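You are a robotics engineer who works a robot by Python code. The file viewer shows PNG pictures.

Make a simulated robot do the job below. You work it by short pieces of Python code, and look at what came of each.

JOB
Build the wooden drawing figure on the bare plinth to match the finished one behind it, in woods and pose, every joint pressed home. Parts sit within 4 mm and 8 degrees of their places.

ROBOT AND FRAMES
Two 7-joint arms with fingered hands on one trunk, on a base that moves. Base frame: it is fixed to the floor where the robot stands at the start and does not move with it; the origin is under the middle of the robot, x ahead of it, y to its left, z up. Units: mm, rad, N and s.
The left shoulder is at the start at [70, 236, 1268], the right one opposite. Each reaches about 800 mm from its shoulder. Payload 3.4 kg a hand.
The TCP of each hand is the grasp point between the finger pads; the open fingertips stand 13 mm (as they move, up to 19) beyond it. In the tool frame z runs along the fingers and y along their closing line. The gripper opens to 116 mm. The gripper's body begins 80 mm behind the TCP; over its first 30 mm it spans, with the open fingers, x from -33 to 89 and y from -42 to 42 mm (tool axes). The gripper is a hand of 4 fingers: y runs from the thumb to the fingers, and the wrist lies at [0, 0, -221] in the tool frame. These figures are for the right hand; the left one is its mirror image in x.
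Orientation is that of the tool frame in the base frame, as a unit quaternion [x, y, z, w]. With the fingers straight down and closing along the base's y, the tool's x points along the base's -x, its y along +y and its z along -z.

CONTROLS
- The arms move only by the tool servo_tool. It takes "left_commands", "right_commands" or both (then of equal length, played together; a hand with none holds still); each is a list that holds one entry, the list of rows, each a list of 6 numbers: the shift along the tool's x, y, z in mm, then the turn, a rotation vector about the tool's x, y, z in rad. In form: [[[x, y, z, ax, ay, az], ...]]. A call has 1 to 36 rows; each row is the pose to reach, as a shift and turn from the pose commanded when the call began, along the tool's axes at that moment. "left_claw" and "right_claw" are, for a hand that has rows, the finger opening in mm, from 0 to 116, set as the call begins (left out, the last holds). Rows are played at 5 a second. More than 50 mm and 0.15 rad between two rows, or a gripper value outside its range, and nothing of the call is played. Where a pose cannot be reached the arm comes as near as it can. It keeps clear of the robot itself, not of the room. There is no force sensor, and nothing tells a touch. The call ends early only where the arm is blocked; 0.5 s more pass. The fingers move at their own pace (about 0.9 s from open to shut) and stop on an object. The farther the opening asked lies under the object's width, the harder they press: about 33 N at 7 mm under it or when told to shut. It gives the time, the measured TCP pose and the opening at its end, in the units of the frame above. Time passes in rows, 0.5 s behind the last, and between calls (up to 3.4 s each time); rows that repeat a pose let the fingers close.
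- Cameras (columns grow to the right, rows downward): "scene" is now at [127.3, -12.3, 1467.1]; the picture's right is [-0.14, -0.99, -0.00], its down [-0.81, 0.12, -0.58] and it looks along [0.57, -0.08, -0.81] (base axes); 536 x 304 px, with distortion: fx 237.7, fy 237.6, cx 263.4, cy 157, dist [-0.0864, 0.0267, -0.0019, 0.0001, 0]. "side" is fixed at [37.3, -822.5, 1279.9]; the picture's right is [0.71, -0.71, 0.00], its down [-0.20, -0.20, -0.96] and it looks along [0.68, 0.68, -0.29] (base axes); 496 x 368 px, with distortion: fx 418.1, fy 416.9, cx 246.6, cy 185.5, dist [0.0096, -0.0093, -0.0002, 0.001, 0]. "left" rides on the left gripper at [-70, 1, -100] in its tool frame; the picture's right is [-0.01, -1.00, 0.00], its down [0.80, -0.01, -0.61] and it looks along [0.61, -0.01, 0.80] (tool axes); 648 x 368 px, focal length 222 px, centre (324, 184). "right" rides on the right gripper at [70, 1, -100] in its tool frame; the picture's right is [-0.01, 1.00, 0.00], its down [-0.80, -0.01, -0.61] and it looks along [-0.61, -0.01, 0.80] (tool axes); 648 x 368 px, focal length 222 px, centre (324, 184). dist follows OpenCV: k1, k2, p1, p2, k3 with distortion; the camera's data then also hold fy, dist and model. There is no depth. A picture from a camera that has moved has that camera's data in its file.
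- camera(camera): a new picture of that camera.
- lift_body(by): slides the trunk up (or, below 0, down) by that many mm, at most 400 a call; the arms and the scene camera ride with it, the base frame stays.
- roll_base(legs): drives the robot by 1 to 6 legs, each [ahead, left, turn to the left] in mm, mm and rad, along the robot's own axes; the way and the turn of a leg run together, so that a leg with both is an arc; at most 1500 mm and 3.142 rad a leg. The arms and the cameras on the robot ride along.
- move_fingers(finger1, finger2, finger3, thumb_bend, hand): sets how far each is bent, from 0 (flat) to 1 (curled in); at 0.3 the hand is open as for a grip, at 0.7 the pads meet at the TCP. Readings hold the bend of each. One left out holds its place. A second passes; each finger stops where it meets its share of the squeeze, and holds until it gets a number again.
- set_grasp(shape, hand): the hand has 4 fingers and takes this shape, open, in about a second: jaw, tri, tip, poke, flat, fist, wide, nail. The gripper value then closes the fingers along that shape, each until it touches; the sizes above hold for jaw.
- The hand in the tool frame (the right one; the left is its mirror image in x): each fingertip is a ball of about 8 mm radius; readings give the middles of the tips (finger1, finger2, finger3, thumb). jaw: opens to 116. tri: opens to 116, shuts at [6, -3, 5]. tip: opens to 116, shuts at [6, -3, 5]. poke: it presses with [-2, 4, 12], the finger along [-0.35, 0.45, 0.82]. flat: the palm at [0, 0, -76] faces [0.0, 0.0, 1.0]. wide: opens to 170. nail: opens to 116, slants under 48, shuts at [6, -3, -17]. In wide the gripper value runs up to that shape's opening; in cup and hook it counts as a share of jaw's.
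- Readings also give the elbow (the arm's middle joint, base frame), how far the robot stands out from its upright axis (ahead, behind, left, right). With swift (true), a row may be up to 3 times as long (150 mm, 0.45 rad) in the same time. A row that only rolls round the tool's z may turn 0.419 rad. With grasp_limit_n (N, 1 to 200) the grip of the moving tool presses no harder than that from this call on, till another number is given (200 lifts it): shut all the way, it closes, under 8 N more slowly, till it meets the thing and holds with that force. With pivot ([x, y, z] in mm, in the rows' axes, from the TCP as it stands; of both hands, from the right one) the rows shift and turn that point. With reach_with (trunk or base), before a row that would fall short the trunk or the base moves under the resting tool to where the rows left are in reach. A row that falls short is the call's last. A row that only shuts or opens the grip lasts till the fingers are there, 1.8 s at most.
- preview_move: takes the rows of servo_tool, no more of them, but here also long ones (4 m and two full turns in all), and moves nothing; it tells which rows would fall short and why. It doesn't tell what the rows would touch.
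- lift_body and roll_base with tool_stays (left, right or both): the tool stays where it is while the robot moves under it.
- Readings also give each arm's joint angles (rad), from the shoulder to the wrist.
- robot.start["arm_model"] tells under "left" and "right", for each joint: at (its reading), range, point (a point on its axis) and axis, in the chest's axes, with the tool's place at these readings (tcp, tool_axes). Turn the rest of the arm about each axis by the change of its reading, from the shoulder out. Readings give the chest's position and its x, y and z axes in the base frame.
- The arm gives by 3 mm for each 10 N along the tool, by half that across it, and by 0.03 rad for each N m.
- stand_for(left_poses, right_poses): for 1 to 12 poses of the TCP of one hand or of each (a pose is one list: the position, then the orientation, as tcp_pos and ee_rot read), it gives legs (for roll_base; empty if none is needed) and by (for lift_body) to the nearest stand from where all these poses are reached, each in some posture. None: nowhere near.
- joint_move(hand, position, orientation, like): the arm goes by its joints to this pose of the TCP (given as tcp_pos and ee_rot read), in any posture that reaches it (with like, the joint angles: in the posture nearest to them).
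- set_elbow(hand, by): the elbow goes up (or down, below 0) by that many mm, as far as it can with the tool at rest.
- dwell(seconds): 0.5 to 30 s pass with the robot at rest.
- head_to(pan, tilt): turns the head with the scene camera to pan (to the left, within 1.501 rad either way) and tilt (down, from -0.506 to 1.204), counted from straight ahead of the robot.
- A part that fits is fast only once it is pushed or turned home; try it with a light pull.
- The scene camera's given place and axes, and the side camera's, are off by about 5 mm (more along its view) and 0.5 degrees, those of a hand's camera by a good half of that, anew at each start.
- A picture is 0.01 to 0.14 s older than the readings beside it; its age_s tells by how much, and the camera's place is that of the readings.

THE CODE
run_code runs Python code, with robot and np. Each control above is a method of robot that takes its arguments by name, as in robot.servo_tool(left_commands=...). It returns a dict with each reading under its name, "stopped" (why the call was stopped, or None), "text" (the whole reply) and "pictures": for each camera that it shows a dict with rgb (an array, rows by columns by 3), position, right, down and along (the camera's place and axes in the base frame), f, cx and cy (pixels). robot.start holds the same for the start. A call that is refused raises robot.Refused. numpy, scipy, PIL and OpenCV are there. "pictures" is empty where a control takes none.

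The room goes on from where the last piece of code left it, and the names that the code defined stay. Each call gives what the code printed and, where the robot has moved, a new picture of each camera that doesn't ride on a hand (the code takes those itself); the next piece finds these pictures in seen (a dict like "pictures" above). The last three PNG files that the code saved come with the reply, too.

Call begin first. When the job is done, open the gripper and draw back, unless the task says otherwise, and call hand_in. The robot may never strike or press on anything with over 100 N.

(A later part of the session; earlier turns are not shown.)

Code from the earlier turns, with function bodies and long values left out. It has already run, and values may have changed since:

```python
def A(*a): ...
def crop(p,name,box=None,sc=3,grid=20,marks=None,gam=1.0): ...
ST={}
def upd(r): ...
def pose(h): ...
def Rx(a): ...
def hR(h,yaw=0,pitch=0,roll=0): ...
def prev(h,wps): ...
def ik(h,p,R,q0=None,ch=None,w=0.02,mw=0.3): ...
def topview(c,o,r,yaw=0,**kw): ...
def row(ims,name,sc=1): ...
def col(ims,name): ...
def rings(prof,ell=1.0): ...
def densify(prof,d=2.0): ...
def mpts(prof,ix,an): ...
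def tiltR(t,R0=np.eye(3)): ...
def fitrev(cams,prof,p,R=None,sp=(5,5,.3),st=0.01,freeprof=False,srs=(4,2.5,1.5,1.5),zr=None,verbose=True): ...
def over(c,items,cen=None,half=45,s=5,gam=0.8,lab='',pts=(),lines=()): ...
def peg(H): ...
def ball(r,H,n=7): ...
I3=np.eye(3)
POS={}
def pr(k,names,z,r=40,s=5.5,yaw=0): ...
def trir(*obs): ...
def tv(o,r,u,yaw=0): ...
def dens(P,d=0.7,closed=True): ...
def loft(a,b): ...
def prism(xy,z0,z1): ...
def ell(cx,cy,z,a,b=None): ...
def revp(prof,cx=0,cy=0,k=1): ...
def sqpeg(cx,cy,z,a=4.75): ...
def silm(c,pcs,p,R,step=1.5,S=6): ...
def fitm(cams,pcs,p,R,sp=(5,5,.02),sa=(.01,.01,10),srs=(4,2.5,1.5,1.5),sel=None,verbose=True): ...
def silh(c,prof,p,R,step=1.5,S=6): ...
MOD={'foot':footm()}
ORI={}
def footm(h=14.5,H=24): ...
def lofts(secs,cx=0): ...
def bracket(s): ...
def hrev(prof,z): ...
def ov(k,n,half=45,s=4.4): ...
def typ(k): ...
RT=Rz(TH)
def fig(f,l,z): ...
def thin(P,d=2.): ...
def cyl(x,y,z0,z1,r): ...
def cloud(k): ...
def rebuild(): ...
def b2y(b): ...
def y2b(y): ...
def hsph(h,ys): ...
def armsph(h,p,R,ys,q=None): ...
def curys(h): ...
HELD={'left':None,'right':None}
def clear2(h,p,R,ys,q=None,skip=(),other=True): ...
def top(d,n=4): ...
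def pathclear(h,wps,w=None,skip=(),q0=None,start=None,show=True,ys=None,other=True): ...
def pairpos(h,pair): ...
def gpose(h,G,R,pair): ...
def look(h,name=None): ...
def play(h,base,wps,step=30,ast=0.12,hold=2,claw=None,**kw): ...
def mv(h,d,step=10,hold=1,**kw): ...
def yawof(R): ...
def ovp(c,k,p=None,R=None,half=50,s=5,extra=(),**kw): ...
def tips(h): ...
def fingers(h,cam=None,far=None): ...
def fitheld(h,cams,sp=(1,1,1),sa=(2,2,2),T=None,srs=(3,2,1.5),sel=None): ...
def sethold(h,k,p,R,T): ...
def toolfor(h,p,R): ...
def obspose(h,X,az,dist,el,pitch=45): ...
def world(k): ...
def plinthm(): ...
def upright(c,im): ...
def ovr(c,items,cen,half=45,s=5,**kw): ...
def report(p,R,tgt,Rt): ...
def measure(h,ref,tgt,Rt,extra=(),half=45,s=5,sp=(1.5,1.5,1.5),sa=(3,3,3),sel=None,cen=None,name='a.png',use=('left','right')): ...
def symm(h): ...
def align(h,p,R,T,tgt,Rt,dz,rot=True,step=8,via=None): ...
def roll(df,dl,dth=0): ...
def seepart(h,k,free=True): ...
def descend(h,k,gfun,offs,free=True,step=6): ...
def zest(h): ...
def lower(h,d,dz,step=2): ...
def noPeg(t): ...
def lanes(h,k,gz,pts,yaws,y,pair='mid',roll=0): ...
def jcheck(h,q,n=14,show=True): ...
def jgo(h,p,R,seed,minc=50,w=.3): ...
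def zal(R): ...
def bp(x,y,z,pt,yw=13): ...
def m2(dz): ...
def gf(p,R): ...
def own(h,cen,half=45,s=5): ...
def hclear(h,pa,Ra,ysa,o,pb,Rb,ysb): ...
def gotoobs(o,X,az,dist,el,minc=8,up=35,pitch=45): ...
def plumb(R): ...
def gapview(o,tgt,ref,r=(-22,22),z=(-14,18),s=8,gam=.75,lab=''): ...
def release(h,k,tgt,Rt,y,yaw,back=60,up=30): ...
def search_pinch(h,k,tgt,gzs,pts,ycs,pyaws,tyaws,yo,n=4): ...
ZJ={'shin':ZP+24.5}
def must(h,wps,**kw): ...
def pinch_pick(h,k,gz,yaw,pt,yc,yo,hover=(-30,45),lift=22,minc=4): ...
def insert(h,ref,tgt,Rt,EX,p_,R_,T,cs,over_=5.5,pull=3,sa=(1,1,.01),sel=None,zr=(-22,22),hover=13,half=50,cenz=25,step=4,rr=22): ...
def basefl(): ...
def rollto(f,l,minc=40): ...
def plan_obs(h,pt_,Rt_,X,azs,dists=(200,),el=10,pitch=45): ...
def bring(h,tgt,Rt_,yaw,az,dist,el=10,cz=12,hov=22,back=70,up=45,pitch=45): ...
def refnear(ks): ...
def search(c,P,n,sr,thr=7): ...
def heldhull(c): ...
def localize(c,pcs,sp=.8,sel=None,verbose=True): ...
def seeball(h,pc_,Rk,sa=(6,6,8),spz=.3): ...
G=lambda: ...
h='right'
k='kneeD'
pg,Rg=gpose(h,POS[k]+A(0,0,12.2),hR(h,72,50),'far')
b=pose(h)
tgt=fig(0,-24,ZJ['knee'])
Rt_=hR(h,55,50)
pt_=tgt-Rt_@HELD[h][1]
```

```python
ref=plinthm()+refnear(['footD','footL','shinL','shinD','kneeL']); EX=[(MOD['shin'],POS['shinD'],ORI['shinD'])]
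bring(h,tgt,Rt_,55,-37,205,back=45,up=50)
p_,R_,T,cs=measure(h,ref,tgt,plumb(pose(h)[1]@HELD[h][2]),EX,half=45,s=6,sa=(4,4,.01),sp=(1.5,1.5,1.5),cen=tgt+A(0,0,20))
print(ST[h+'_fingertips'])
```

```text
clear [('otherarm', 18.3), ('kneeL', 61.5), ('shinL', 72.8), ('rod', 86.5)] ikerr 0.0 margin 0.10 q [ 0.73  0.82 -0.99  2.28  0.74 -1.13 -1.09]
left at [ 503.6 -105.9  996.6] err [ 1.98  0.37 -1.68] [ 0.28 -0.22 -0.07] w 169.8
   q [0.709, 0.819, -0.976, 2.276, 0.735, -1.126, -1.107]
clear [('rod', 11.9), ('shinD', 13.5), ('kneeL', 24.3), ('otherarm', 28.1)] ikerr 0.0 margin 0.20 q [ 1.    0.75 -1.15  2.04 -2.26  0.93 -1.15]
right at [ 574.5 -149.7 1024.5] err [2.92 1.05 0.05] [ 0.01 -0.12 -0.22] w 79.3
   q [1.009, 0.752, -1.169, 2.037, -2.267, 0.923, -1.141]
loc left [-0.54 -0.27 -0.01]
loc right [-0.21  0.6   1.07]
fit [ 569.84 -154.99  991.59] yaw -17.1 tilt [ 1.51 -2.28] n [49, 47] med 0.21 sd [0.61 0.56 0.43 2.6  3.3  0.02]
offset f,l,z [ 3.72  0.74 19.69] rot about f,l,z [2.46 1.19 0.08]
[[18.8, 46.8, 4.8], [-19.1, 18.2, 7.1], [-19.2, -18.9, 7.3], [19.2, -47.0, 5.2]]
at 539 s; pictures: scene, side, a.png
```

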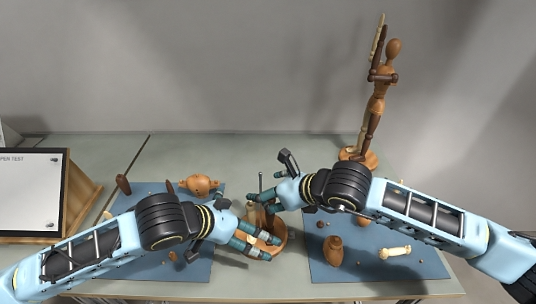

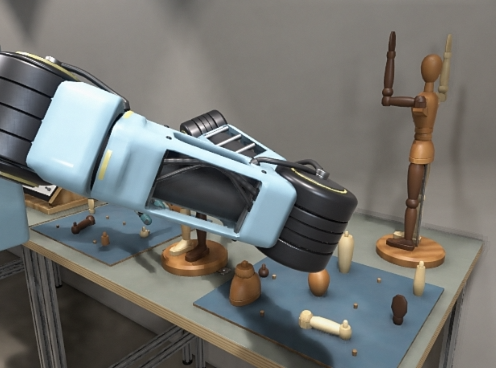

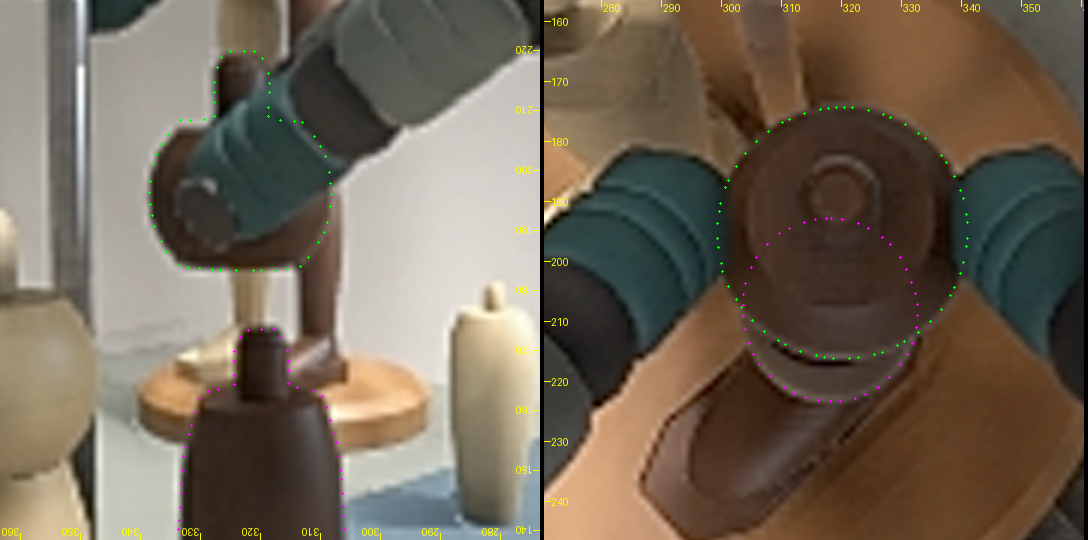

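```python
p_,R_,T=fitheld(h,cs,sp=(1.5,1.5,1.5),sa=(1.2,1.2,.01))
p_,R_,T,cs=insert(h,ref,tgt,None,EX,p_,R_,T,cs,over_=3.0,pull=0,sa=(1,1,.01),half=45,cenz=12,zr=(-16,34))
print(ST[h+'_fingertips'])
```

```text
fit [ 570.03 -155.26  991.75] yaw -17.1 tilt [ 0.28 -0.92] n [50, 47] med 0.21 sd [0.38 0.37 0.3  1.61 1.9  0.02]
in hand [-28.8   -1.21  15.02]
right at [ 569.7 -149.9 1018. ] err [-1.35  0.84  1.43] [-0.17  0.21 -0.04] w 79.3
loc left [-0.53 -0.25 -0.06]
loc right [-0.35 -0.22 -0.19]
fit [ 565.53 -155.61  986.05] yaw -17.1 tilt [ 1.21 -0.21] n [54, 56] med 0.29 sd [0.34 0.35 0.34 1.53 1.63 0.02]
offset f,l,z [-0.63  0.7  14.15] rot about f,l,z [0.36 1.17 0.04]
right at [ 571.3 -151.2 1007.7] err [ 0.89 -0.69 -0.65] [0. 0. 0.] w 79.3
loc left [-0.74 -0.17 -0.03]
loc right [-0.22  0.05 -0.19]
fit [ 566.21 -156.74  976.49] yaw -17.1 tilt [ 0.18 -0.99] n [48, 54] med 0.27 sd [0.35 0.35 0.36 1.51 1.63 0.02]
offset f,l,z [-0.1  -0.5   4.59] rot about f,l,z [1.01 0.05 0.07]
right at [ 570.9 -151.  1002.8] err [-0.4   0.2   2.69] [ 0.16 -0.09  0.07] w 79.3
loc left [-0.03 -0.28 -0.58]
loc right [ 0.36  0.5  -0.13]
fit [ 566.02 -156.39  971.58] yaw -17.1 tilt [ 0.85 -0.07] n [46, 49] med 0.20 sd [0.35 0.33 0.31 1.47 1.58 0.02]
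offset f,l,z [-0.24 -0.13 -0.32] rot about f,l,z [0.18 0.84 0.04]
PRESSED [-0.24 -0.13 -0.32] [ 570.87 -151.11 1003.05]
right at [ 570.2 -151.  1003.5] err [-0.7  0.  -2.3] [-0.14  0.16  0.14] w 79.3
[[18.8, 46.8, 4.8], [-19.7, 16.6, 7.7], [-19.6, -20.3, 6.9], [19.2, -47.0, 5.2]]
at 544 s; pictures: scene, side, a.png, b.png
```

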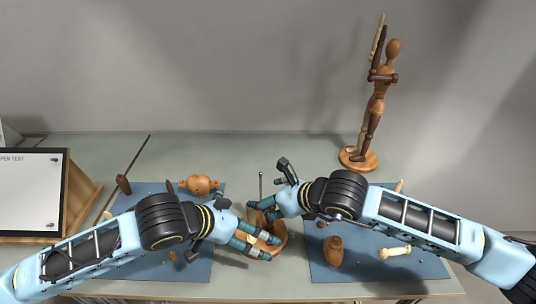

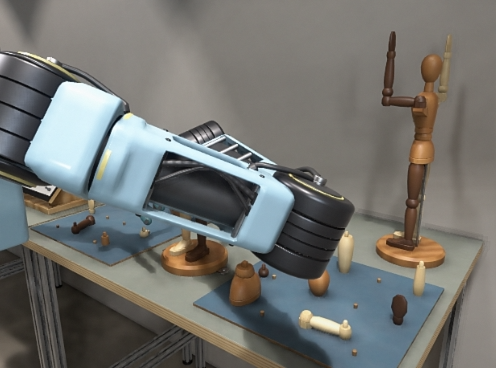

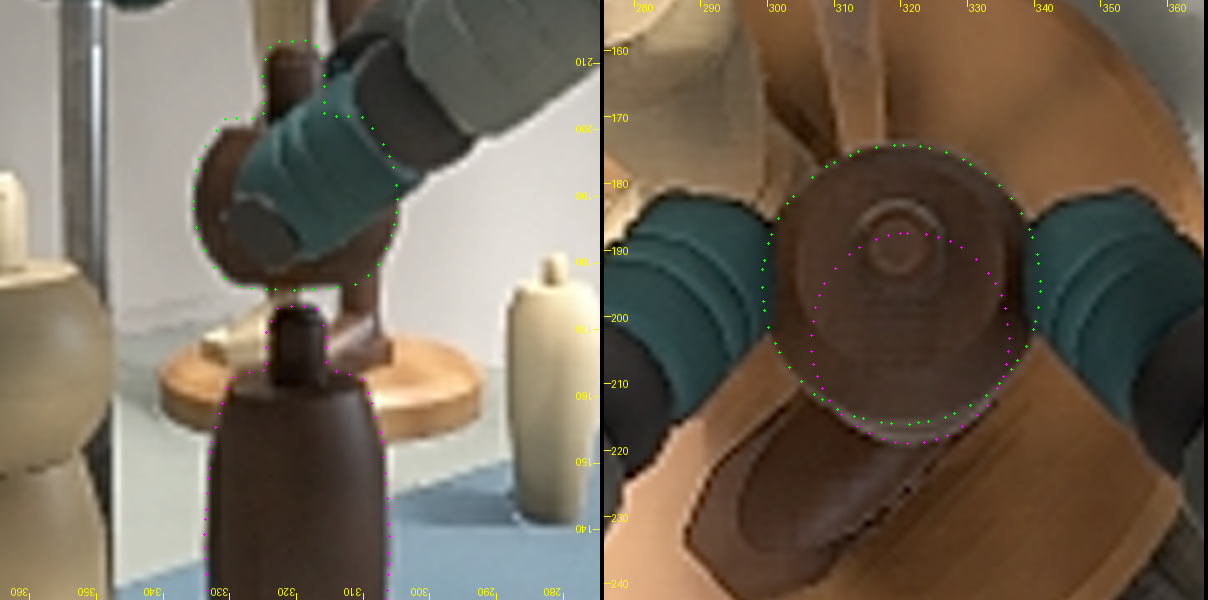

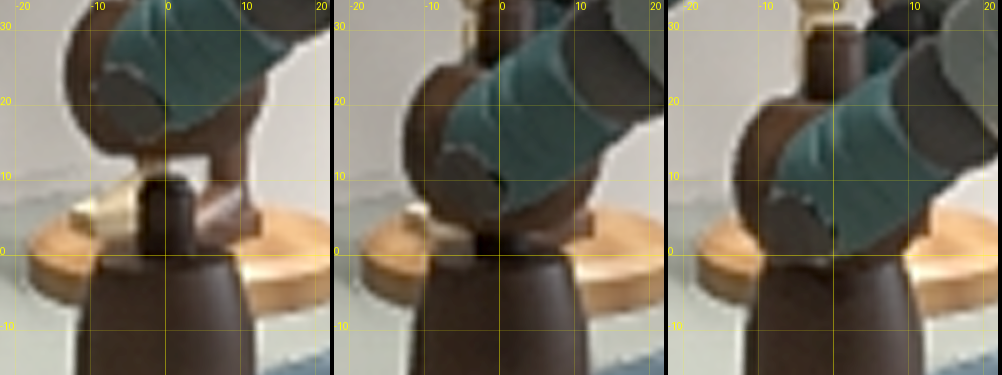

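```python
print(release(h,k,tgt,I3,31,55,back=60,up=40))
g,c=gapview('left',tgt,ref,r=(-60,25),z=(-20,36),s=8); row([g],'a.png')
p,R=fitm([c],MOD['knee'],tgt,I3,sp=(1,1,1),sa=(2,2,.01)); report(p,R,tgt,I3)
b=pose('right'); must('right',[(A(540,-230,1170),hR('right',55,50))],minc=15)
b=pose('left'); must('left',[(b[0]+A(-10,25,50),b[1]),(A(500,90,1170),b[1])],minc=10)
for kk,hh,l in(('thighD','right',300),('thighL','left',-300)):
    lanes(hh,kk,63,(45,55),(-60,-40,-20,0,20,40,60,80),(46,34),'far')
```

```text
tips [[18.8, 46.8, 4.8], [-18.9, 31.7, 4.9], [-18.6, -32.2, 4.9], [19.2, -47.0, 5.2]] bend [0.43, 0.54, 0.54, 0.43] w 79.3 None
clear [('kneeD', 13.2), ('otherarm', 13.4), ('kneeL', 20.3), ('shinD', 22.2)] ikerr 0.0 margin 0.25 q [ 0.99  0.98 -1.12  2.26 -2.18  0.93 -1.13]
right at [ 535.5 -201.1 1042.8] err [-0.39 -0.95 -0.6 ] [-0.05 -0.03 -0.13] w 79.3
True
fit [ 566.04 -156.18  971.39] yaw 0.0 tilt [ 1.99 -1.48] n [65] med 0.25 sd [1.33 1.06 0.34 2.06 2.12 0.02]
offset f,l,z [-0.2   0.07 -0.51] rot about f,l,z [1.73 1.77 0.  ]
clear [('otherarm', 38.5), ('rod', 65.5), ('kneeD', 69.1), ('shinD', 81.2)] ikerr 0.0 margin 0.23 q [ 1.23  1.03 -0.91  2.25 -1.77  1.13 -1.22]
right at [ 542.4 -229.2 1170.1] err [2.4 0.8 0.1] [-0.15  0.08 -0.13] w 79.3
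   q [1.225, 1.028, -0.899, 2.25, -1.775, 1.148, -1.21]
clear [('kneeL', 73.0), ('shinL', 84.7), ('rod', 93.8), ('kneeD', 107.7)] ikerr 0.0 margin 0.15 q [ 0.84  1.39 -0.47  2.14  1.73 -1.17 -1.66]
left at [ 499.8   90.7 1171.5] err [-0.2  0.7  1.5] [-0.11  0.15  0.04] w 169.8
   q [0.836, 1.401, -0.459, 2.143, 1.747, -1.169, -1.656]
thighD 45 -60:easel -54 | -40:easel -37 | -20:easel -19 | 0:easel -7 | 20:easel -3 | 40:easel 1 | 60:easel 4 | 80:easel 14
thighD 55 -60:easel -65 | -40:easel -47 | -20:easel -25 | 0:easel -7 | 20:easel -1 | 40:easel 3 | 60:easel 8 | 80:easel 19
thighL 45 -60:head 48 | -40:head 47 | -20:table 55 | 0:table 55 | 20:table 55 | 40:head 53 | 60:head 46 | 80:head 49
thighL 55 -60:head 42 | -40:head 39 | -20:head 49 | 0:head 39 | 20:head 41 | 40:head 45 | 60:head 39 | 80:head 45
at 550 s; pictures: scene, side, a.png
```

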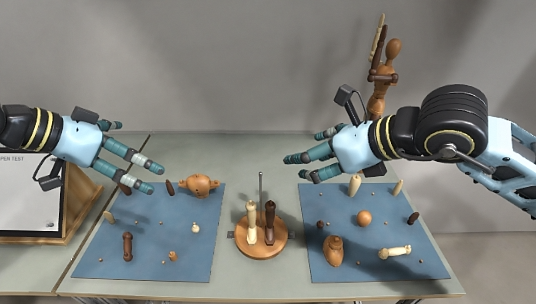

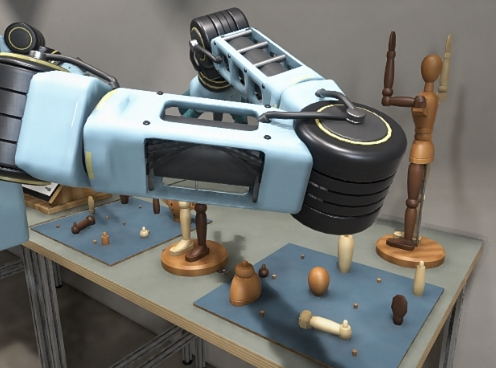

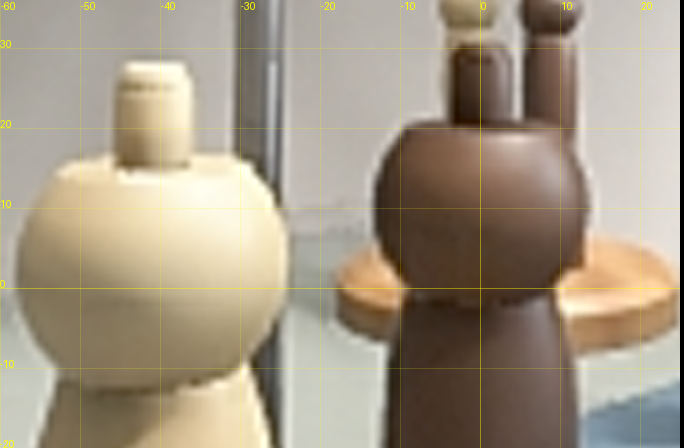

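```python
def reach(h,p,R,f,l,seed=None,dz=0):
    d=A(f,l)-basefl(); D=RT@A(d[0],d[1],0)+A(0,0,dz)
    return ik(h,A(p)-D,R,A(ST[h+'_joint angles']) if seed is None else A(seed),w=.05)
for l in (300,360,420):
    for f in (-510,-480):
        for yw in (60,75):
            p,R=gpose('right',POS['thighD']+A(0,0,63),hR('right',yw,50),'far'); q,e,mg=reach('right',p,R,f,l); print('D',f,l,yw,q,'%.1f %.2f'%(e,mg))
for l in (-200,-260,-320):
    for yw in (-40,-20):
        p,R=gpose('left',POS['thighL']+A(0,0,63),hR('left',yw,50),'far'); q,e,mg=reach('left',p,R,-510,l,seed=(0.8,.8,-.9,1.9,.8,-1.1,1.9)); print('L',l,yw,q,'%.1f %.2f'%(e,mg))
print(basefl(), ST['stands out'])
crop(seen['scene'],'a.png',(0,110,200,290),sc=5,marks=[A(555,171,0)+RT@A(f,205,z) for f in(-100,0,100,200) for z in(851,)]+[POS['thighD']])
```

```text
D -510 300 60 [ 1.2  -0.16 -1.36  0.58 -1.73  0.56 -1.91] 0.0 0.24
D -510 300 75 [ 1.23 -0.31 -1.1   0.2  -1.44  0.76 -2.64] 11.2 0.09
D -480 300 60 [ 1.14 -0.01 -1.36  0.91 -2.01  0.59 -1.6 ] 0.0 0.39
D -480 300 75 [ 1.16 -0.1  -1.25  0.64 -1.54  0.71 -2.33] 0.0 0.30
D -510 360 60 [ 1.09  0.08 -1.2   0.89 -1.92  0.65 -1.86] 0.0 0.48
D -510 360 75 [ 1.16 -0.05 -1.11  0.53 -1.49  0.81 -2.54] 0.0 0.35
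D -480 360 60 [ 1.06  0.19 -1.26  1.12 -2.05  0.66 -1.65] 0.0 0.59
D -480 360 75 [ 1.04  0.1  -1.08  0.9  -1.71  0.81 -2.29] 0.0 0.50
D -510 420 60 [ 1.05  0.26 -1.16  1.05 -1.87  0.69 -1.92] 0.0 0.66
D -510 420 75 [ 1.06  0.13 -0.96  0.76 -1.62  0.91 -2.51] 0.0 0.49
D -480 420 60 [ 1.02  0.36 -1.21  1.26 -1.97  0.68 -1.74] 0.0 0.76
D -480 420 75 [ 1.    0.27 -1.04  1.04 -1.66  0.86 -2.34] 0.0 0.67
L -200 -40 [ 1.05  0.02 -1.12  0.89  0.98 -0.68  1.46] 0.0 0.42
L -200 -20 [ 1.06 -0.02 -1.24  0.99  0.48 -0.78  2.22] 0.0 0.39
L -260 -40 [ 0.97  0.19 -1.03  1.08  1.   -0.74  1.4 ] 0.0 0.59
L -260 -20 [ 0.91  0.14 -1.04  1.2   0.45 -0.85  2.06] 0.0 0.54
L -320 -40 [ 0.91  0.34 -0.96  1.19  1.08 -0.77  1.29] 0.0 0.74
L -320 -20 [ 0.9   0.33 -1.05  1.34  0.55 -0.83  2.02] 0.0 0.73
[-510.64   -8.65] [559.0, 263.0, 574.0, 530.0]
at 550 s; pictures: a.png
```

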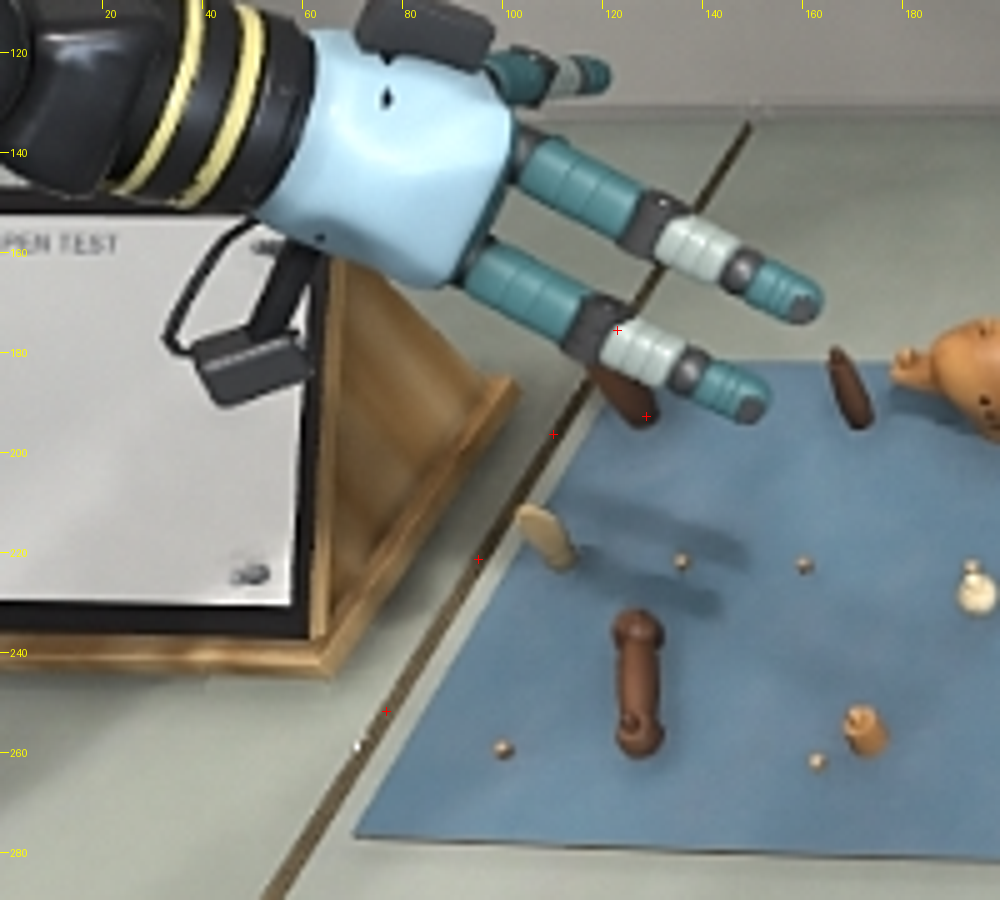

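```python
must('left',[(A(480,90,1210),pose('left')[1])],minc=10)
rollto(-505,335)
h='right';k='thighD'
pg,Rg=gpose(h,POS[k]+A(0,0,63),hR(h,58,50),'far')
wps=[(pg+A(-16,-25,100),Rg),(pg,Rg)]
pathclear(h,wps,ys=(46,33),skip=[k]); print(prev(h,wps))
```

```text
clear [('otherarm', 201.7), ('easel', 214.4), ('rod', 222.5), ('kneeL', 256.1)] ikerr 0.0 margin 0.37 q [ 0.93  1.39 -0.41  2.14  1.81 -1.29 -1.61]
left at [ 479.4   90.6 1210.3] err [-0.6  0.6  0.3] [-0.13 -0.07 -0.03] w 169.8
   q [0.911, 1.417, -0.394, 2.15, 1.827, -1.271, -1.62]
roll clear [('rod', 65.4), ('kneeD', 142.0), ('kneeL', 142.1), ('shinD', 163.1)]
base 21.8 135.9 0.127 fig [-500.78  337.92    0.  ] None chest z 1231.9
clear [('easel', 5.7), ('handL', 49.0), ('table', 54.7), ('foreD', 75.9)] ikerr 0.0 margin 0.31 q [ 1.11  0.01 -1.25  0.86 -2.01  0.62 -1.72]
every row is in reach
right fingertips at the last pose, as now bent (base frame): [[700.0, 325.0, 949.0], [674.0, 312.0, 919.0], [621.0, 345.0, 919.0], [621.0, 374.0, 949.0]]
at 555 s; pictures: scene, side
```

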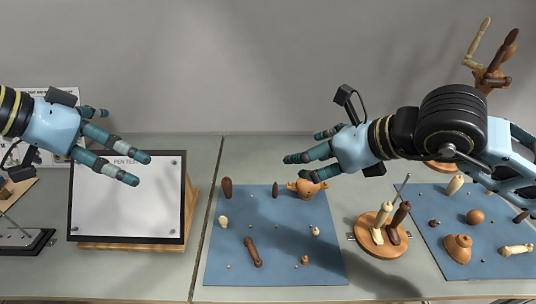

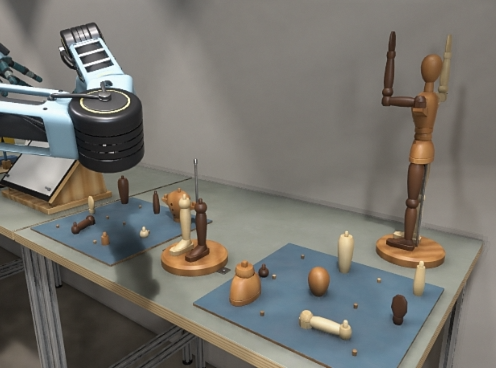

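```python
pinch_pick(h,k,61,58,50,46,33,hover=(-30,55),lift=24,minc=3)
```

```text
tips [[18.8, 46.8, 4.8], [-18.9, 34.4, 5.5], [-18.7, -34.1, 5.1], [19.2, -47.0, 5.2]] bend [0.43, 0.52, 0.52, 0.43] w 79.3 None
clear [('easel', 28.1), ('thighD', 40.9), ('handL', 83.8), ('foreD', 84.7)] ikerr 0.0 margin 0.31 q [ 1.14  0.19 -1.23  1.2  -2.09  0.76 -1.52]
right at [638.5 310.4 989.5] err [ 2.18  0.84 -0.11] [-0.07 -0.    0.2 ] w 79.3
   q [1.145, 0.201, -1.236, 1.211, -2.087, 0.761, -1.52]
clear [('easel', 5.0), ('thighD', 10.3), ('handL', 47.5), ('table', 52.7)] ikerr 0.0 margin 0.41 q [ 1.1   0.01 -1.25  0.87 -2.01  0.62 -1.72]
fit [647.77 328.35 856.1 ] yaw 0.0 tilt [-0.  0.] n [74] med 0.30 sd [0.25 0.24 0.04 0.02 0.02 0.02]
right at [646.1 326.9 953.9] err [-0.71  0.08  0.04] [-0.13  0.08 -0.12] w 79.3
fit [647.59 328.2  856.1 ] yaw 0.0 tilt [-0.  0.] n [90] med 0.30 sd [0.2  0.16 0.04 0.02 0.02 0.02]
right at [652.7 335.7 936.8] err [0.51 0.13 2.19] [ 0.29 -0.04  0.06] w 79.3
fit [647.47 327.49 856.1 ] yaw 0.0 tilt [0. 0.] n [98] med 0.40 sd [0.17 0.17 0.04 0.02 0.02 0.02]
grasp error (tool axes) [ 1.39 -0.43 -0.17] world [0.04 0.88 1.17]
in hand [-66.85   0.57  44.23]
tips [[18.8, 46.8, 4.8], [-18.5, 22.1, 7.0], [-18.7, -21.4, 6.7], [19.2, -47.0, 5.2]] bend [0.43, 0.6, 0.61, 0.43] w 79.3 None
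right at [650.1 336.2 958.6] err [-1.6  0.8 -2. ] [ 0.05 -0.09 -0.02] w 79.3
[[18.8, 46.8, 4.8], [-18.5, 22.1, 7.0], [-18.7, -21.4, 6.7], [19.2, -47.0, 5.2]]
at 565 s; pictures: scene, side, a.png
```

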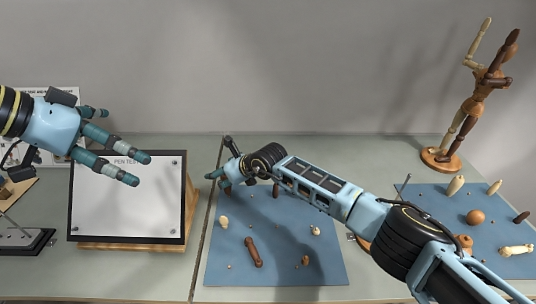

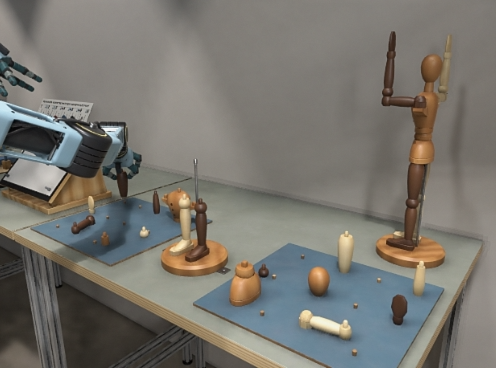

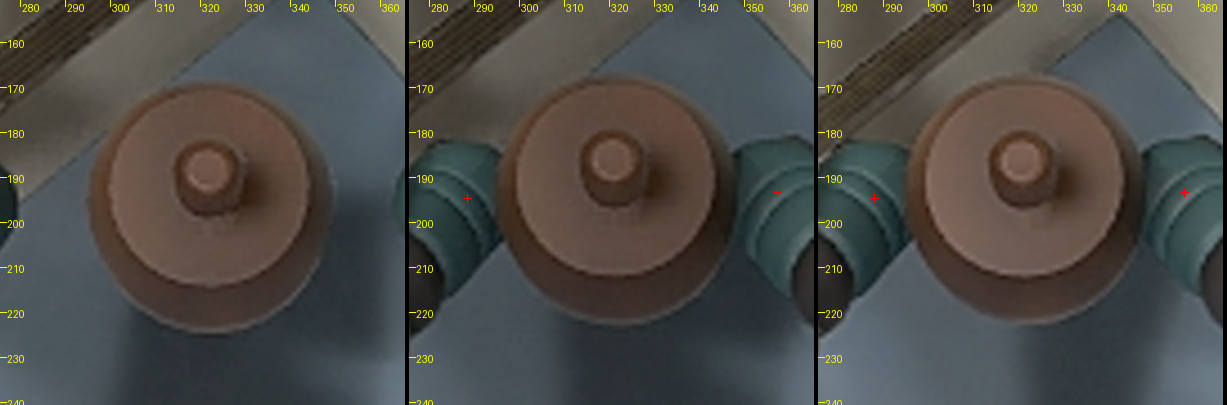

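```python
b=pose(h)
must(h,[(b[0]+A(-15,-25,80),b[1]),(A(520,130,1230),hR(h,55,50))],minc=15,hold=1)
rollto(-510,-9)
tgt=fig(0,-24,ZJ['thigh']); Rt_=hR(h,55,50); pt_=tgt-Rt_@HELD[h][1]
print(top(clear2(h,pt_,Rt_,(46,33))))
plan_obs(h,pt_,Rt_,tgt+A(0,0,20),(-30,-40),(190,205))
```

```text
clear [('easel', 7.4), ('handL', 74.3), ('table', 90.0), ('foreD', 91.3)] ikerr 0.0 margin 0.44 q [ 1.38  0.86 -0.88  2.07 -1.71  1.28 -1.23]
too close
Traceback (most recent call last):
  File "code126", line 2, in <module>
    must(h,[(b[0]+A(-15,-25,80),b[1]),(A(520,130,1230),hR(h,55,50))],minc=15,hold=1)
    ~~~~^^^^^^^^^^^^^^^^^^^^^^^^^^^^^^^^^^^^^^^^^^^^^^^^^^^^^^^^^^^^^^^^^^^^^^^^^^^^
  File "code86", line 3, in must
    if not safe(h,wps,**kw): raise RuntimeError('step refused or short')
                             ^^^^^^^^^^^^^^^^^^^^^^^^^^^^^^^^^^^^^^^^^^^
RuntimeError: step refused or short
at 565 s; pictures: scene, side
```

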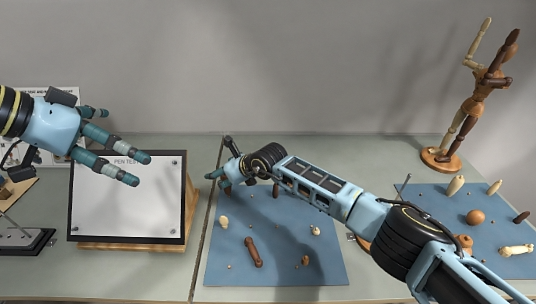

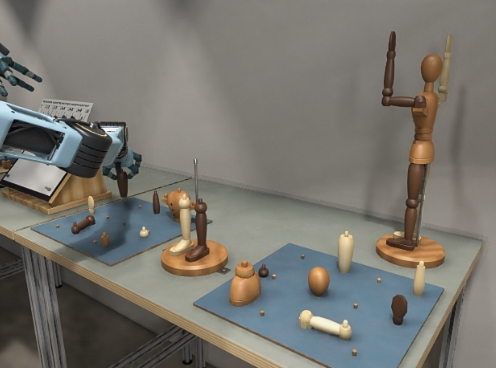

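```python
b=pose(h)
must(h,[(b[0]+A(-15,-25,80),b[1]),(A(520,130,1230),hR(h,55,50))],minc=5,hold=1)
rollto(-510,-9)
tgt=fig(0,-24,ZJ['thigh']); Rt_=hR(h,55,50); pt_=tgt-Rt_@HELD[h][1]
print(top(clear2(h,pt_,Rt_,(46,33))))
plan_obs(h,pt_,Rt_,tgt+A(0,0,20),(-30,-40),(190,205))
```

```text
clear [('easel', 7.4), ('handL', 74.3), ('table', 90.0), ('foreD', 91.3)] ikerr 0.0 margin 0.44 q [ 1.38  0.86 -0.88  2.07 -1.71  1.28 -1.23]
right at [ 522.   129.1 1228.6] err [ 2.  -0.9 -1.4] [ 0.22 -0.3  -0.17] w 79.3
   q [1.365, 0.855, -0.867, 2.082, -1.726, 1.286, -1.223]
roll clear [('rod', 68.7), ('kneeD', 146.0), ('kneeL', 146.2), ('shinD', 167.2)]
base 57.3 -221.2 0.128 fig [-513.07  -20.73    0.  ] None chest z 1233.1
[('kneeD', 0.6), ('rod', 8.8), ('shinD', 13.0), ('kneeL', 26.7)]
-30 190 [('kneeL', 69.4), ('rod', 78.1)] hands 23 [ 0.72  0.71 -0.92  2.29  0.66 -1.3  -0.99] 0.0 0.23
-30 205 [('kneeL', 78.0), ('rod', 89.5)] hands 38 [ 0.7   0.76 -0.9   2.34  0.67 -1.31 -0.98] 0.0 0.17
-40 190 [('kneeL', 69.6), ('rod', 75.3)] hands 27 [ 0.74  0.79 -0.88  2.22  0.89 -1.16 -1.24] 0.0 0.29
-40 205 [('kneeL', 78.6), ('rod', 86.5)] hands 41 [ 0.71  0.85 -0.85  2.27  0.91 -1.16 -1.24] 0.0 0.24
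at 571 s; pictures: scene, side
```

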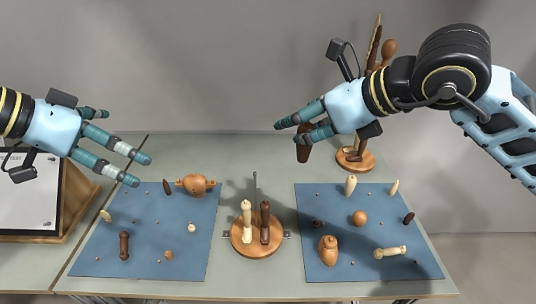

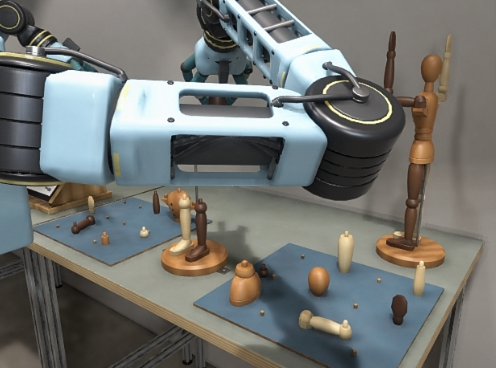

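```python
ref=plinthm()+refnear(['footD','footL','shinL','shinD','kneeL','kneeD']); EX=[(MOD['knee'],POS['kneeD'],I3)]
bring(h,tgt,Rt_,55,-37,195,cz=25,back=45,up=50)
p_,R_,T,cs=measure(h,ref,tgt,plumb(pose(h)[1]@HELD[h][2]),EX,half=80,s=3.6,sa=(3,3,.01),sp=(2,2,1.5),cen=tgt+A(0,0,50))
print(ST[h+'_fingertips'])
```

```text
clear [('kneeL', 76.3), ('rod', 79.6), ('shinL', 88.0), ('kneeD', 114.0)] ikerr 0.0 margin 0.12 q [ 0.8   0.82 -0.94  2.27  0.85 -1.17 -1.12]
left at [ 506.3 -111.  1031.4] err [-3.18  1.2   0.65] [ 0.23 -0.09  0.11] w 169.8
   q [0.787, 0.836, -0.932, 2.295, 0.846, -1.176, -1.11]
clear [('rod', 7.8), ('kneeD', 13.7), ('shinD', 33.8), ('otherarm', 35.8)] ikerr 0.0 margin 0.32 q [ 1.15  0.69 -1.11  2.03 -2.15  1.07 -1.12]
right at [ 568.6 -146.7 1093.2] err [-2.39  1.75 -1.54] [ 0.1   0.04 -0.02] w 79.3
   q [1.145, 0.684, -1.107, 2.053, -2.159, 1.08, -1.1]
loc left [-0.12  0.23 -1.19]
loc right [-0.43 -0.   -0.21]
fit [ 564.68 -153.29 1013.89] yaw -3.0 tilt [ 0.06 -0.31] n [145, 54] med 0.21 sd [1.23 0.86 0.26 0.83 1.12 0.02]
offset f,l,z [-1.16  3.12 20.79] rot about f,l,z [0.31 0.02 0.1 ]
[[18.8, 46.8, 4.8], [-18.5, 22.1, 7.0], [-18.7, -21.4, 6.7], [19.2, -47.0, 5.2]]
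at 576 s; pictures: scene, side, a.png
```

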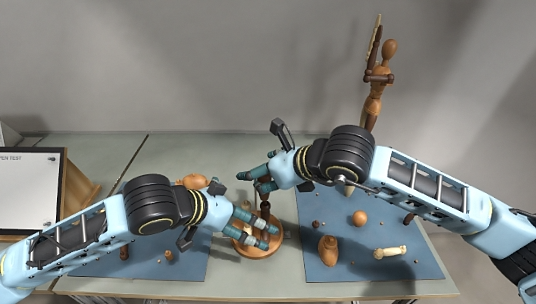

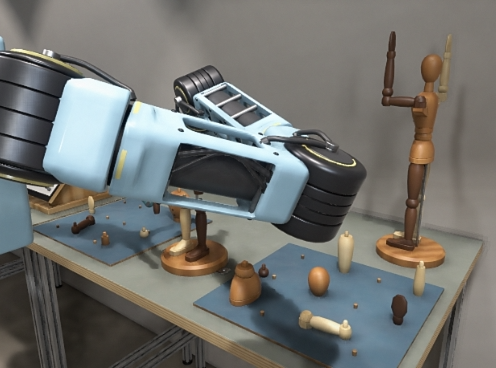

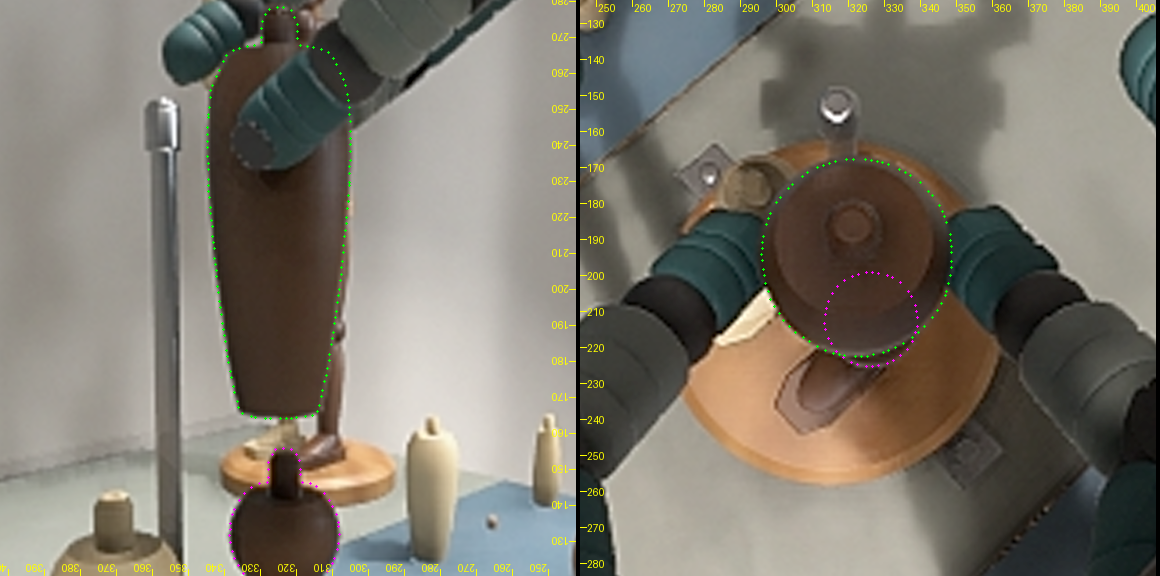

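```python
p_,R_,T,cs=insert(h,ref,tgt,None,EX,p_,R_,T,cs,over_=5,pull=2.5,sa=(.7,.7,.01),half=75,cenz=40,zr=(-30,22))
print(ST[h+'_fingertips'])
```

```text
in hand [-66.33   0.37  45.08]
right at [ 571.4 -148.1 1086.8] err [0.74 0.99 0.93] [-0.2  -0.04  0.09] w 79.3
loc left [-0.14  0.26 -1.13]
loc right [ 0.59  0.17 -0.3 ]
fit [ 566.79 -155.32 1007.14] yaw -2.9 tilt [-0.26  0.41] n [150, 50] med 0.24 sd [0.82 0.58 0.25 0.54 0.73 0.02]
offset f,l,z [ 0.66  0.82 14.04] rot about f,l,z [-0.45 -0.21 -0.03]
right at [ 570.2 -148.8 1076.7] err [-0.65  0.2  -0.56] [-0.07  0.02 -0.18] w 79.3
loc left [-0.36  0.39 -1.  ]
loc right [-0.1   1.09 -1.24]
fit [ 565.83 -156.37  997.38] yaw -2.9 tilt [ 0.02 -0.16] n [156, 57] med 0.27 sd [0.78 0.57 0.25 0.52 0.71 0.02]
offset f,l,z [-0.43 -0.09  4.28] rot about f,l,z [ 0.16 -0.    0.12]
right at [ 569.6 -148.8 1071.5] err [-0.6   0.    4.08] [ 0.12 -0.11  0.16] w 79.3
loc left [ 0.24 -0.22 -0.87]
loc right [-0.61  0.33  0.16]
fit [ 565.68 -155.63  992.16] yaw -2.9 tilt [0.47 0.1 ] n [135, 45] med 0.20 sd [0.81 0.58 0.23 0.52 0.75 0.02]
offset f,l,z [-0.49  0.67 -0.94] rot about f,l,z [-0.03  0.48  0.01]
PRESSED [-0.49  0.67 -0.94] [ 570.47 -148.92 1071.27]
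right at [ 572.4 -149.5 1073.8] err [ 2.8 -0.7 -5.2] [ 0.02  0.18 -0.21] w 79.3
loc left [-0.31 -0.31 -0.36]
loc right [0.52 0.38 0.6 ]
fit [ 566.12 -156.08  992.34] yaw -3.0 tilt [ 0.65 -0.14] n [131, 58] med 0.18 sd [0.83 0.6  0.25 0.54 0.75 0.02]
offset f,l,z [-0.11  0.17 -0.76] rot about f,l,z [0.22 0.63 0.13]
PULLED [-0.11  0.17 -0.76] [ 571.57 -149.79 1072.76]
right at [ 571.2 -150.3 1072.9] err [-1.2 -0.8  1.6] [-0.06 -0.21  0.08] w 79.3
[[18.8, 46.8, 4.8], [-19.0, 20.7, 7.8], [-18.7, -21.4, 6.7], [19.2, -47.0, 5.2]]
at 583 s; pictures: scene, side, a.png, b.png
```

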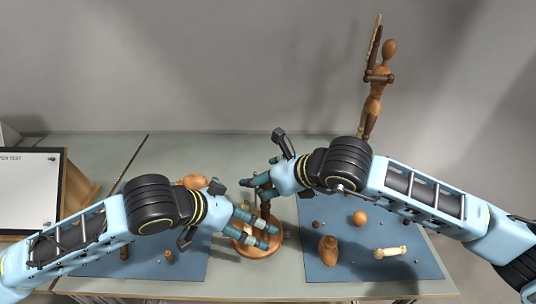

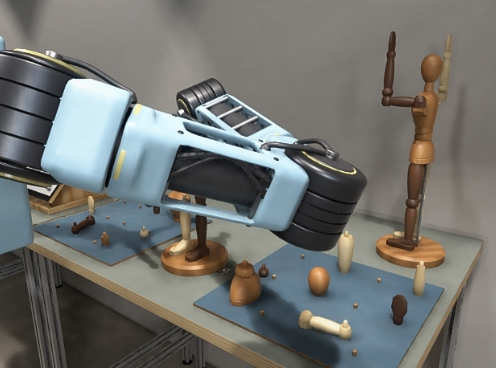

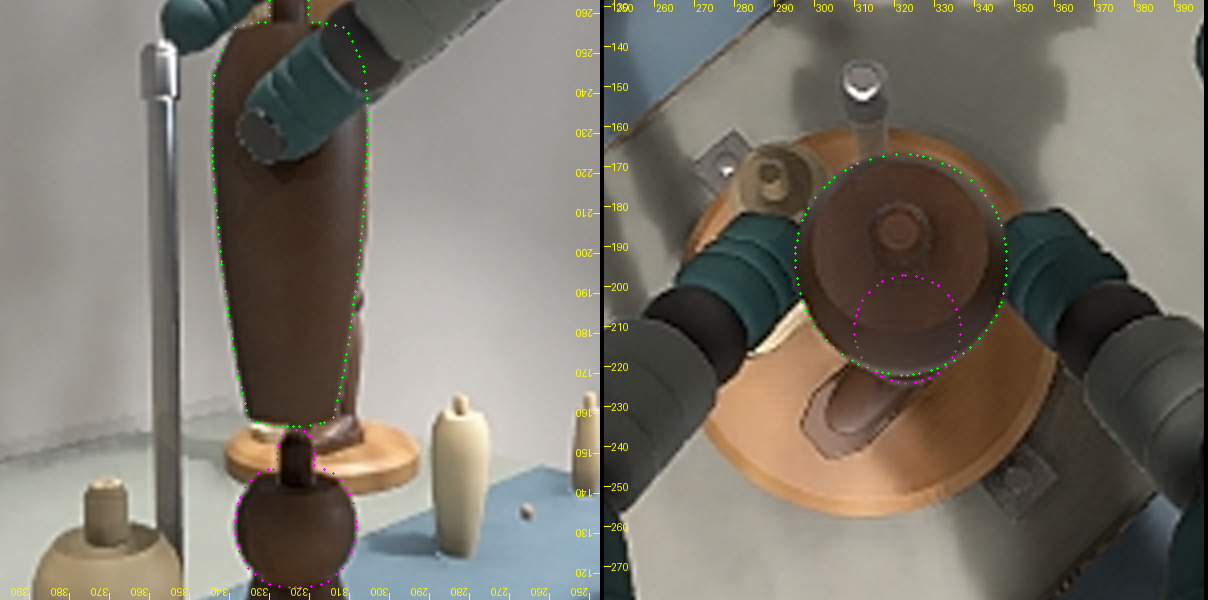

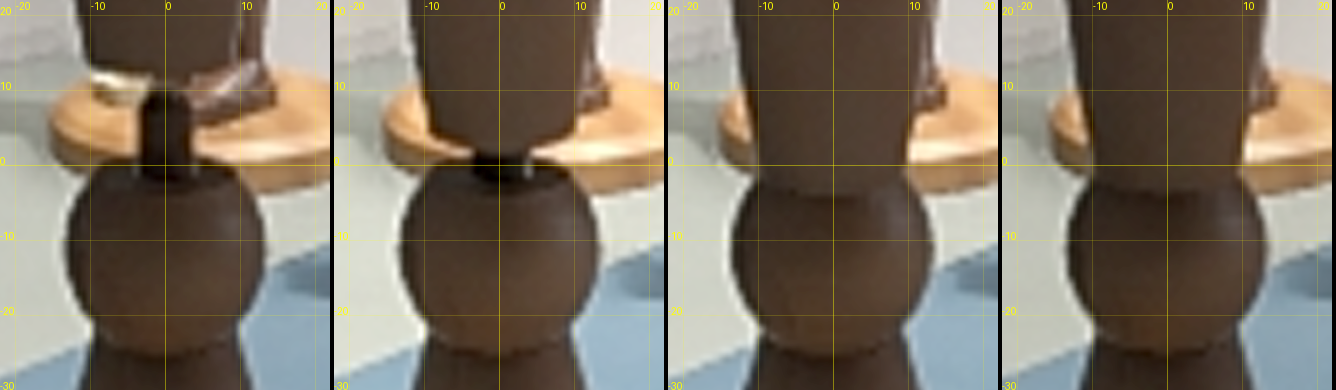

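```python
tgt[2]=992.4; ZJ['thigh']=992.4; ZJ['pelvis']=1072.6
print(release(h,k,tgt,I3,34,55,back=70,up=45))
must('right',[(A(520,-290,1200),hR('right',55,50))],minc=15)
b=pose('left'); must('left',[(b[0]+A(-10,25,50),b[1]),(A(500,70,1200),b[1])],minc=10)
upd(robot.set_grasp(shape='jaw',hand='left'))
must('left',[(A(500,70,1200),hR('left',-40,47,90))],minc=20,ast=.14)
must('left',[(A(500,70,1200),hR('left',-40,50,0))],minc=20,hold=1,ast=.14)
must('right',[(A(520,-290,1200),hR('right',55,47,90))],minc=20,ast=.14)
must('right',[(A(520,-290,1220),hR('right',55,45,180))],minc=20,hold=1,ast=.14)
rollto(-505,-260)
```

```text
tips [[18.8, 46.8, 4.8], [-18.8, 35.3, 4.2], [-18.8, -35.4, 6.1], [19.2, -47.0, 5.2]] bend [0.43, 0.52, 0.52, 0.43] w 79.3 None
clear [('thighD', 12.2), ('otherarm', 23.7), ('rod', 30.4), ('kneeD', 56.9)] ikerr 0.0 margin 0.23 q [ 1.13  0.94 -1.01  2.28 -2.01  1.09 -1.11]
right at [ 531.5 -207.7 1117.2] err [0.05 0.84 0.2 ] [ 0.07 -0.13  0.03] w 79.3
True
clear [('otherarm', 54.5), ('thighD', 73.8), ('rod', 93.8), ('kneeD', 126.6)] ikerr 0.0 margin 0.19 q [ 1.21  1.22 -0.77  2.31 -1.56  1.14 -1.31]
right at [ 521.  -291.7 1202.7] err [ 1.  -1.7  2.7] [0.15 0.07 0.12] w 79.2
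   q [1.211, 1.222, -0.757, 2.311, -1.553, 1.152, -1.304]
clear [('rod', 87.9), ('kneeL', 91.0), ('thighD', 95.3), ('shinL', 103.2)] ikerr 0.0 margin 0.17 q [ 0.94  1.28 -0.44  2.1   1.7  -1.31 -1.6 ]
left at [ 503.4   70.  1197.6] err [ 3.4  0.  -2.4] [0. 0. 0.] w 169.8
   q [0.935, 1.286, -0.45, 2.103, 1.705, -1.302, -1.602]
clear [('rod', 199.9), ('thighD', 213.3), ('easel', 229.7), ('kneeL', 235.9)] ikerr 0.0 margin 0.42 q [ 0.94  1.33 -0.49  2.08  1.78 -1.24 -0.12]
left at [ 499.9   69.8 1201.3] err [-0.1 -0.2  1.3] [-0.33 -0.07  0.02] w 116.0
   q [0.92, 1.34, -0.457, 2.094, 1.796, -1.232, -0.12]
clear [('rod', 206.4), ('thighD', 218.8), ('easel', 236.0), ('kneeL', 238.5)] ikerr 0.0 margin 0.40 q [ 0.93  1.41 -0.52  2.11  1.84 -1.12  1.41]
left at [ 498.8   70.  1198.4] err [-1.2  0.  -1.6] [ 0.28  0.15 -0.05] w 116.0
   q [0.901, 1.424, -0.49, 2.117, 1.852, -1.11, 1.401]
clear [('thighD', 165.9), ('rod', 184.3), ('kneeD', 220.5), ('pelvis', 225.2)] ikerr 0.0 margin 0.21 q [ 1.24  1.18 -0.78  2.28 -1.56  1.22  0.27]
right at [ 516.1 -288.8 1196.9] err [-3.9  1.2 -3.1] [ 0.1  -0.03 -0.04] w 79.2
   q [1.22, 1.176, -0.757, 2.307, -1.569, 1.229, 0.293]
clear [('thighD', 167.0), ('rod', 185.0), ('kneeD', 219.8), ('pelvis', 222.9)] ikerr 0.0 margin 0.22 q [ 1.31  1.1  -0.76  2.22 -1.53  1.34  1.85]
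right at [ 519.7 -289.8 1219.2] err [-0.3  0.2 -0.8] [0.09 0.08 0.12] w 79.2
   q [1.3, 1.1, -0.742, 2.231, -1.527, 1.353, 1.864]
roll clear [('rod', 91.3), ('thighD', 99.8), ('kneeL', 170.2), ('kneeD', 175.2)]
base 99.8 -453.1 0.141 fig [-501.78 -256.23    0.  ] None chest z 1234.0
at 605 s; pictures: scene, side
```

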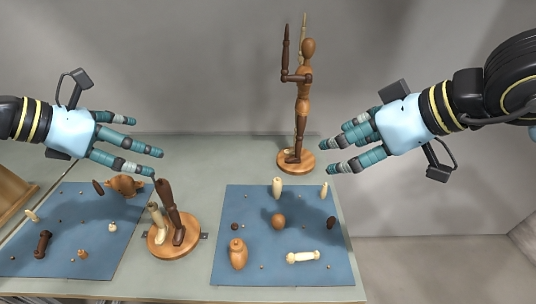

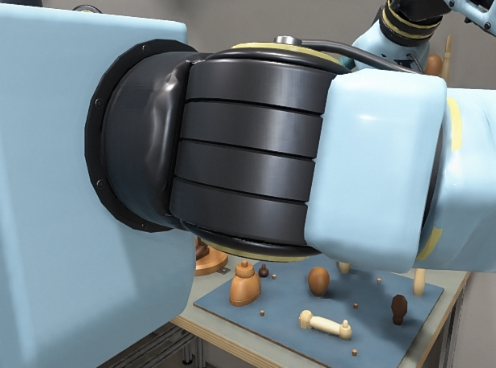

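```python
h='left';k='thighL'
for yw in (-40,-30,-20,-10,0):
    p,R=gpose(h,POS[k]+A(0,0,61),hR(h,yw,50),'far'); q,e,mg=ik(h,p,R,A(ST[h+'_joint angles']),w=.05); print(yw,top(clear2(h,p,R,(46,33),q,skip=[k])),q,'%.1f %.2f'%(e,mg))
```

```text
-40 [('thighD', 37.1), ('head', 41.4), ('table', 52.7), ('rod', 71.8)] [ 0.99  0.21 -1.11  1.1   1.03 -0.7   1.44] 0.0 0.61
-30 [('head', 45.0), ('table', 52.7), ('thighD', 54.9), ('mpegs', 72.6)] [ 0.93  0.18 -1.06  1.18  0.69 -0.76  1.78] 0.0 0.58
-20 [('head', 51.4), ('table', 52.7), ('thighD', 67.7), ('mpegs', 73.4)] [ 0.97  0.17 -1.17  1.21  0.48 -0.81  2.16] 0.0 0.58
-10 [('head', 50.6), ('table', 52.7), ('mpegs', 73.8), ('foreL', 89.5)] [ 0.9   0.09 -1.08  1.2   0.24 -0.95  2.33] 0.0 0.49
0 [('head', 45.9), ('table', 52.7), ('mpegs', 73.5), ('foreL', 92.8)] [ 0.94  0.02 -1.14  1.14  0.14 -1.06  2.57] 0.0 0.42
at 605 s; pictures: none, as the robot has not moved
```

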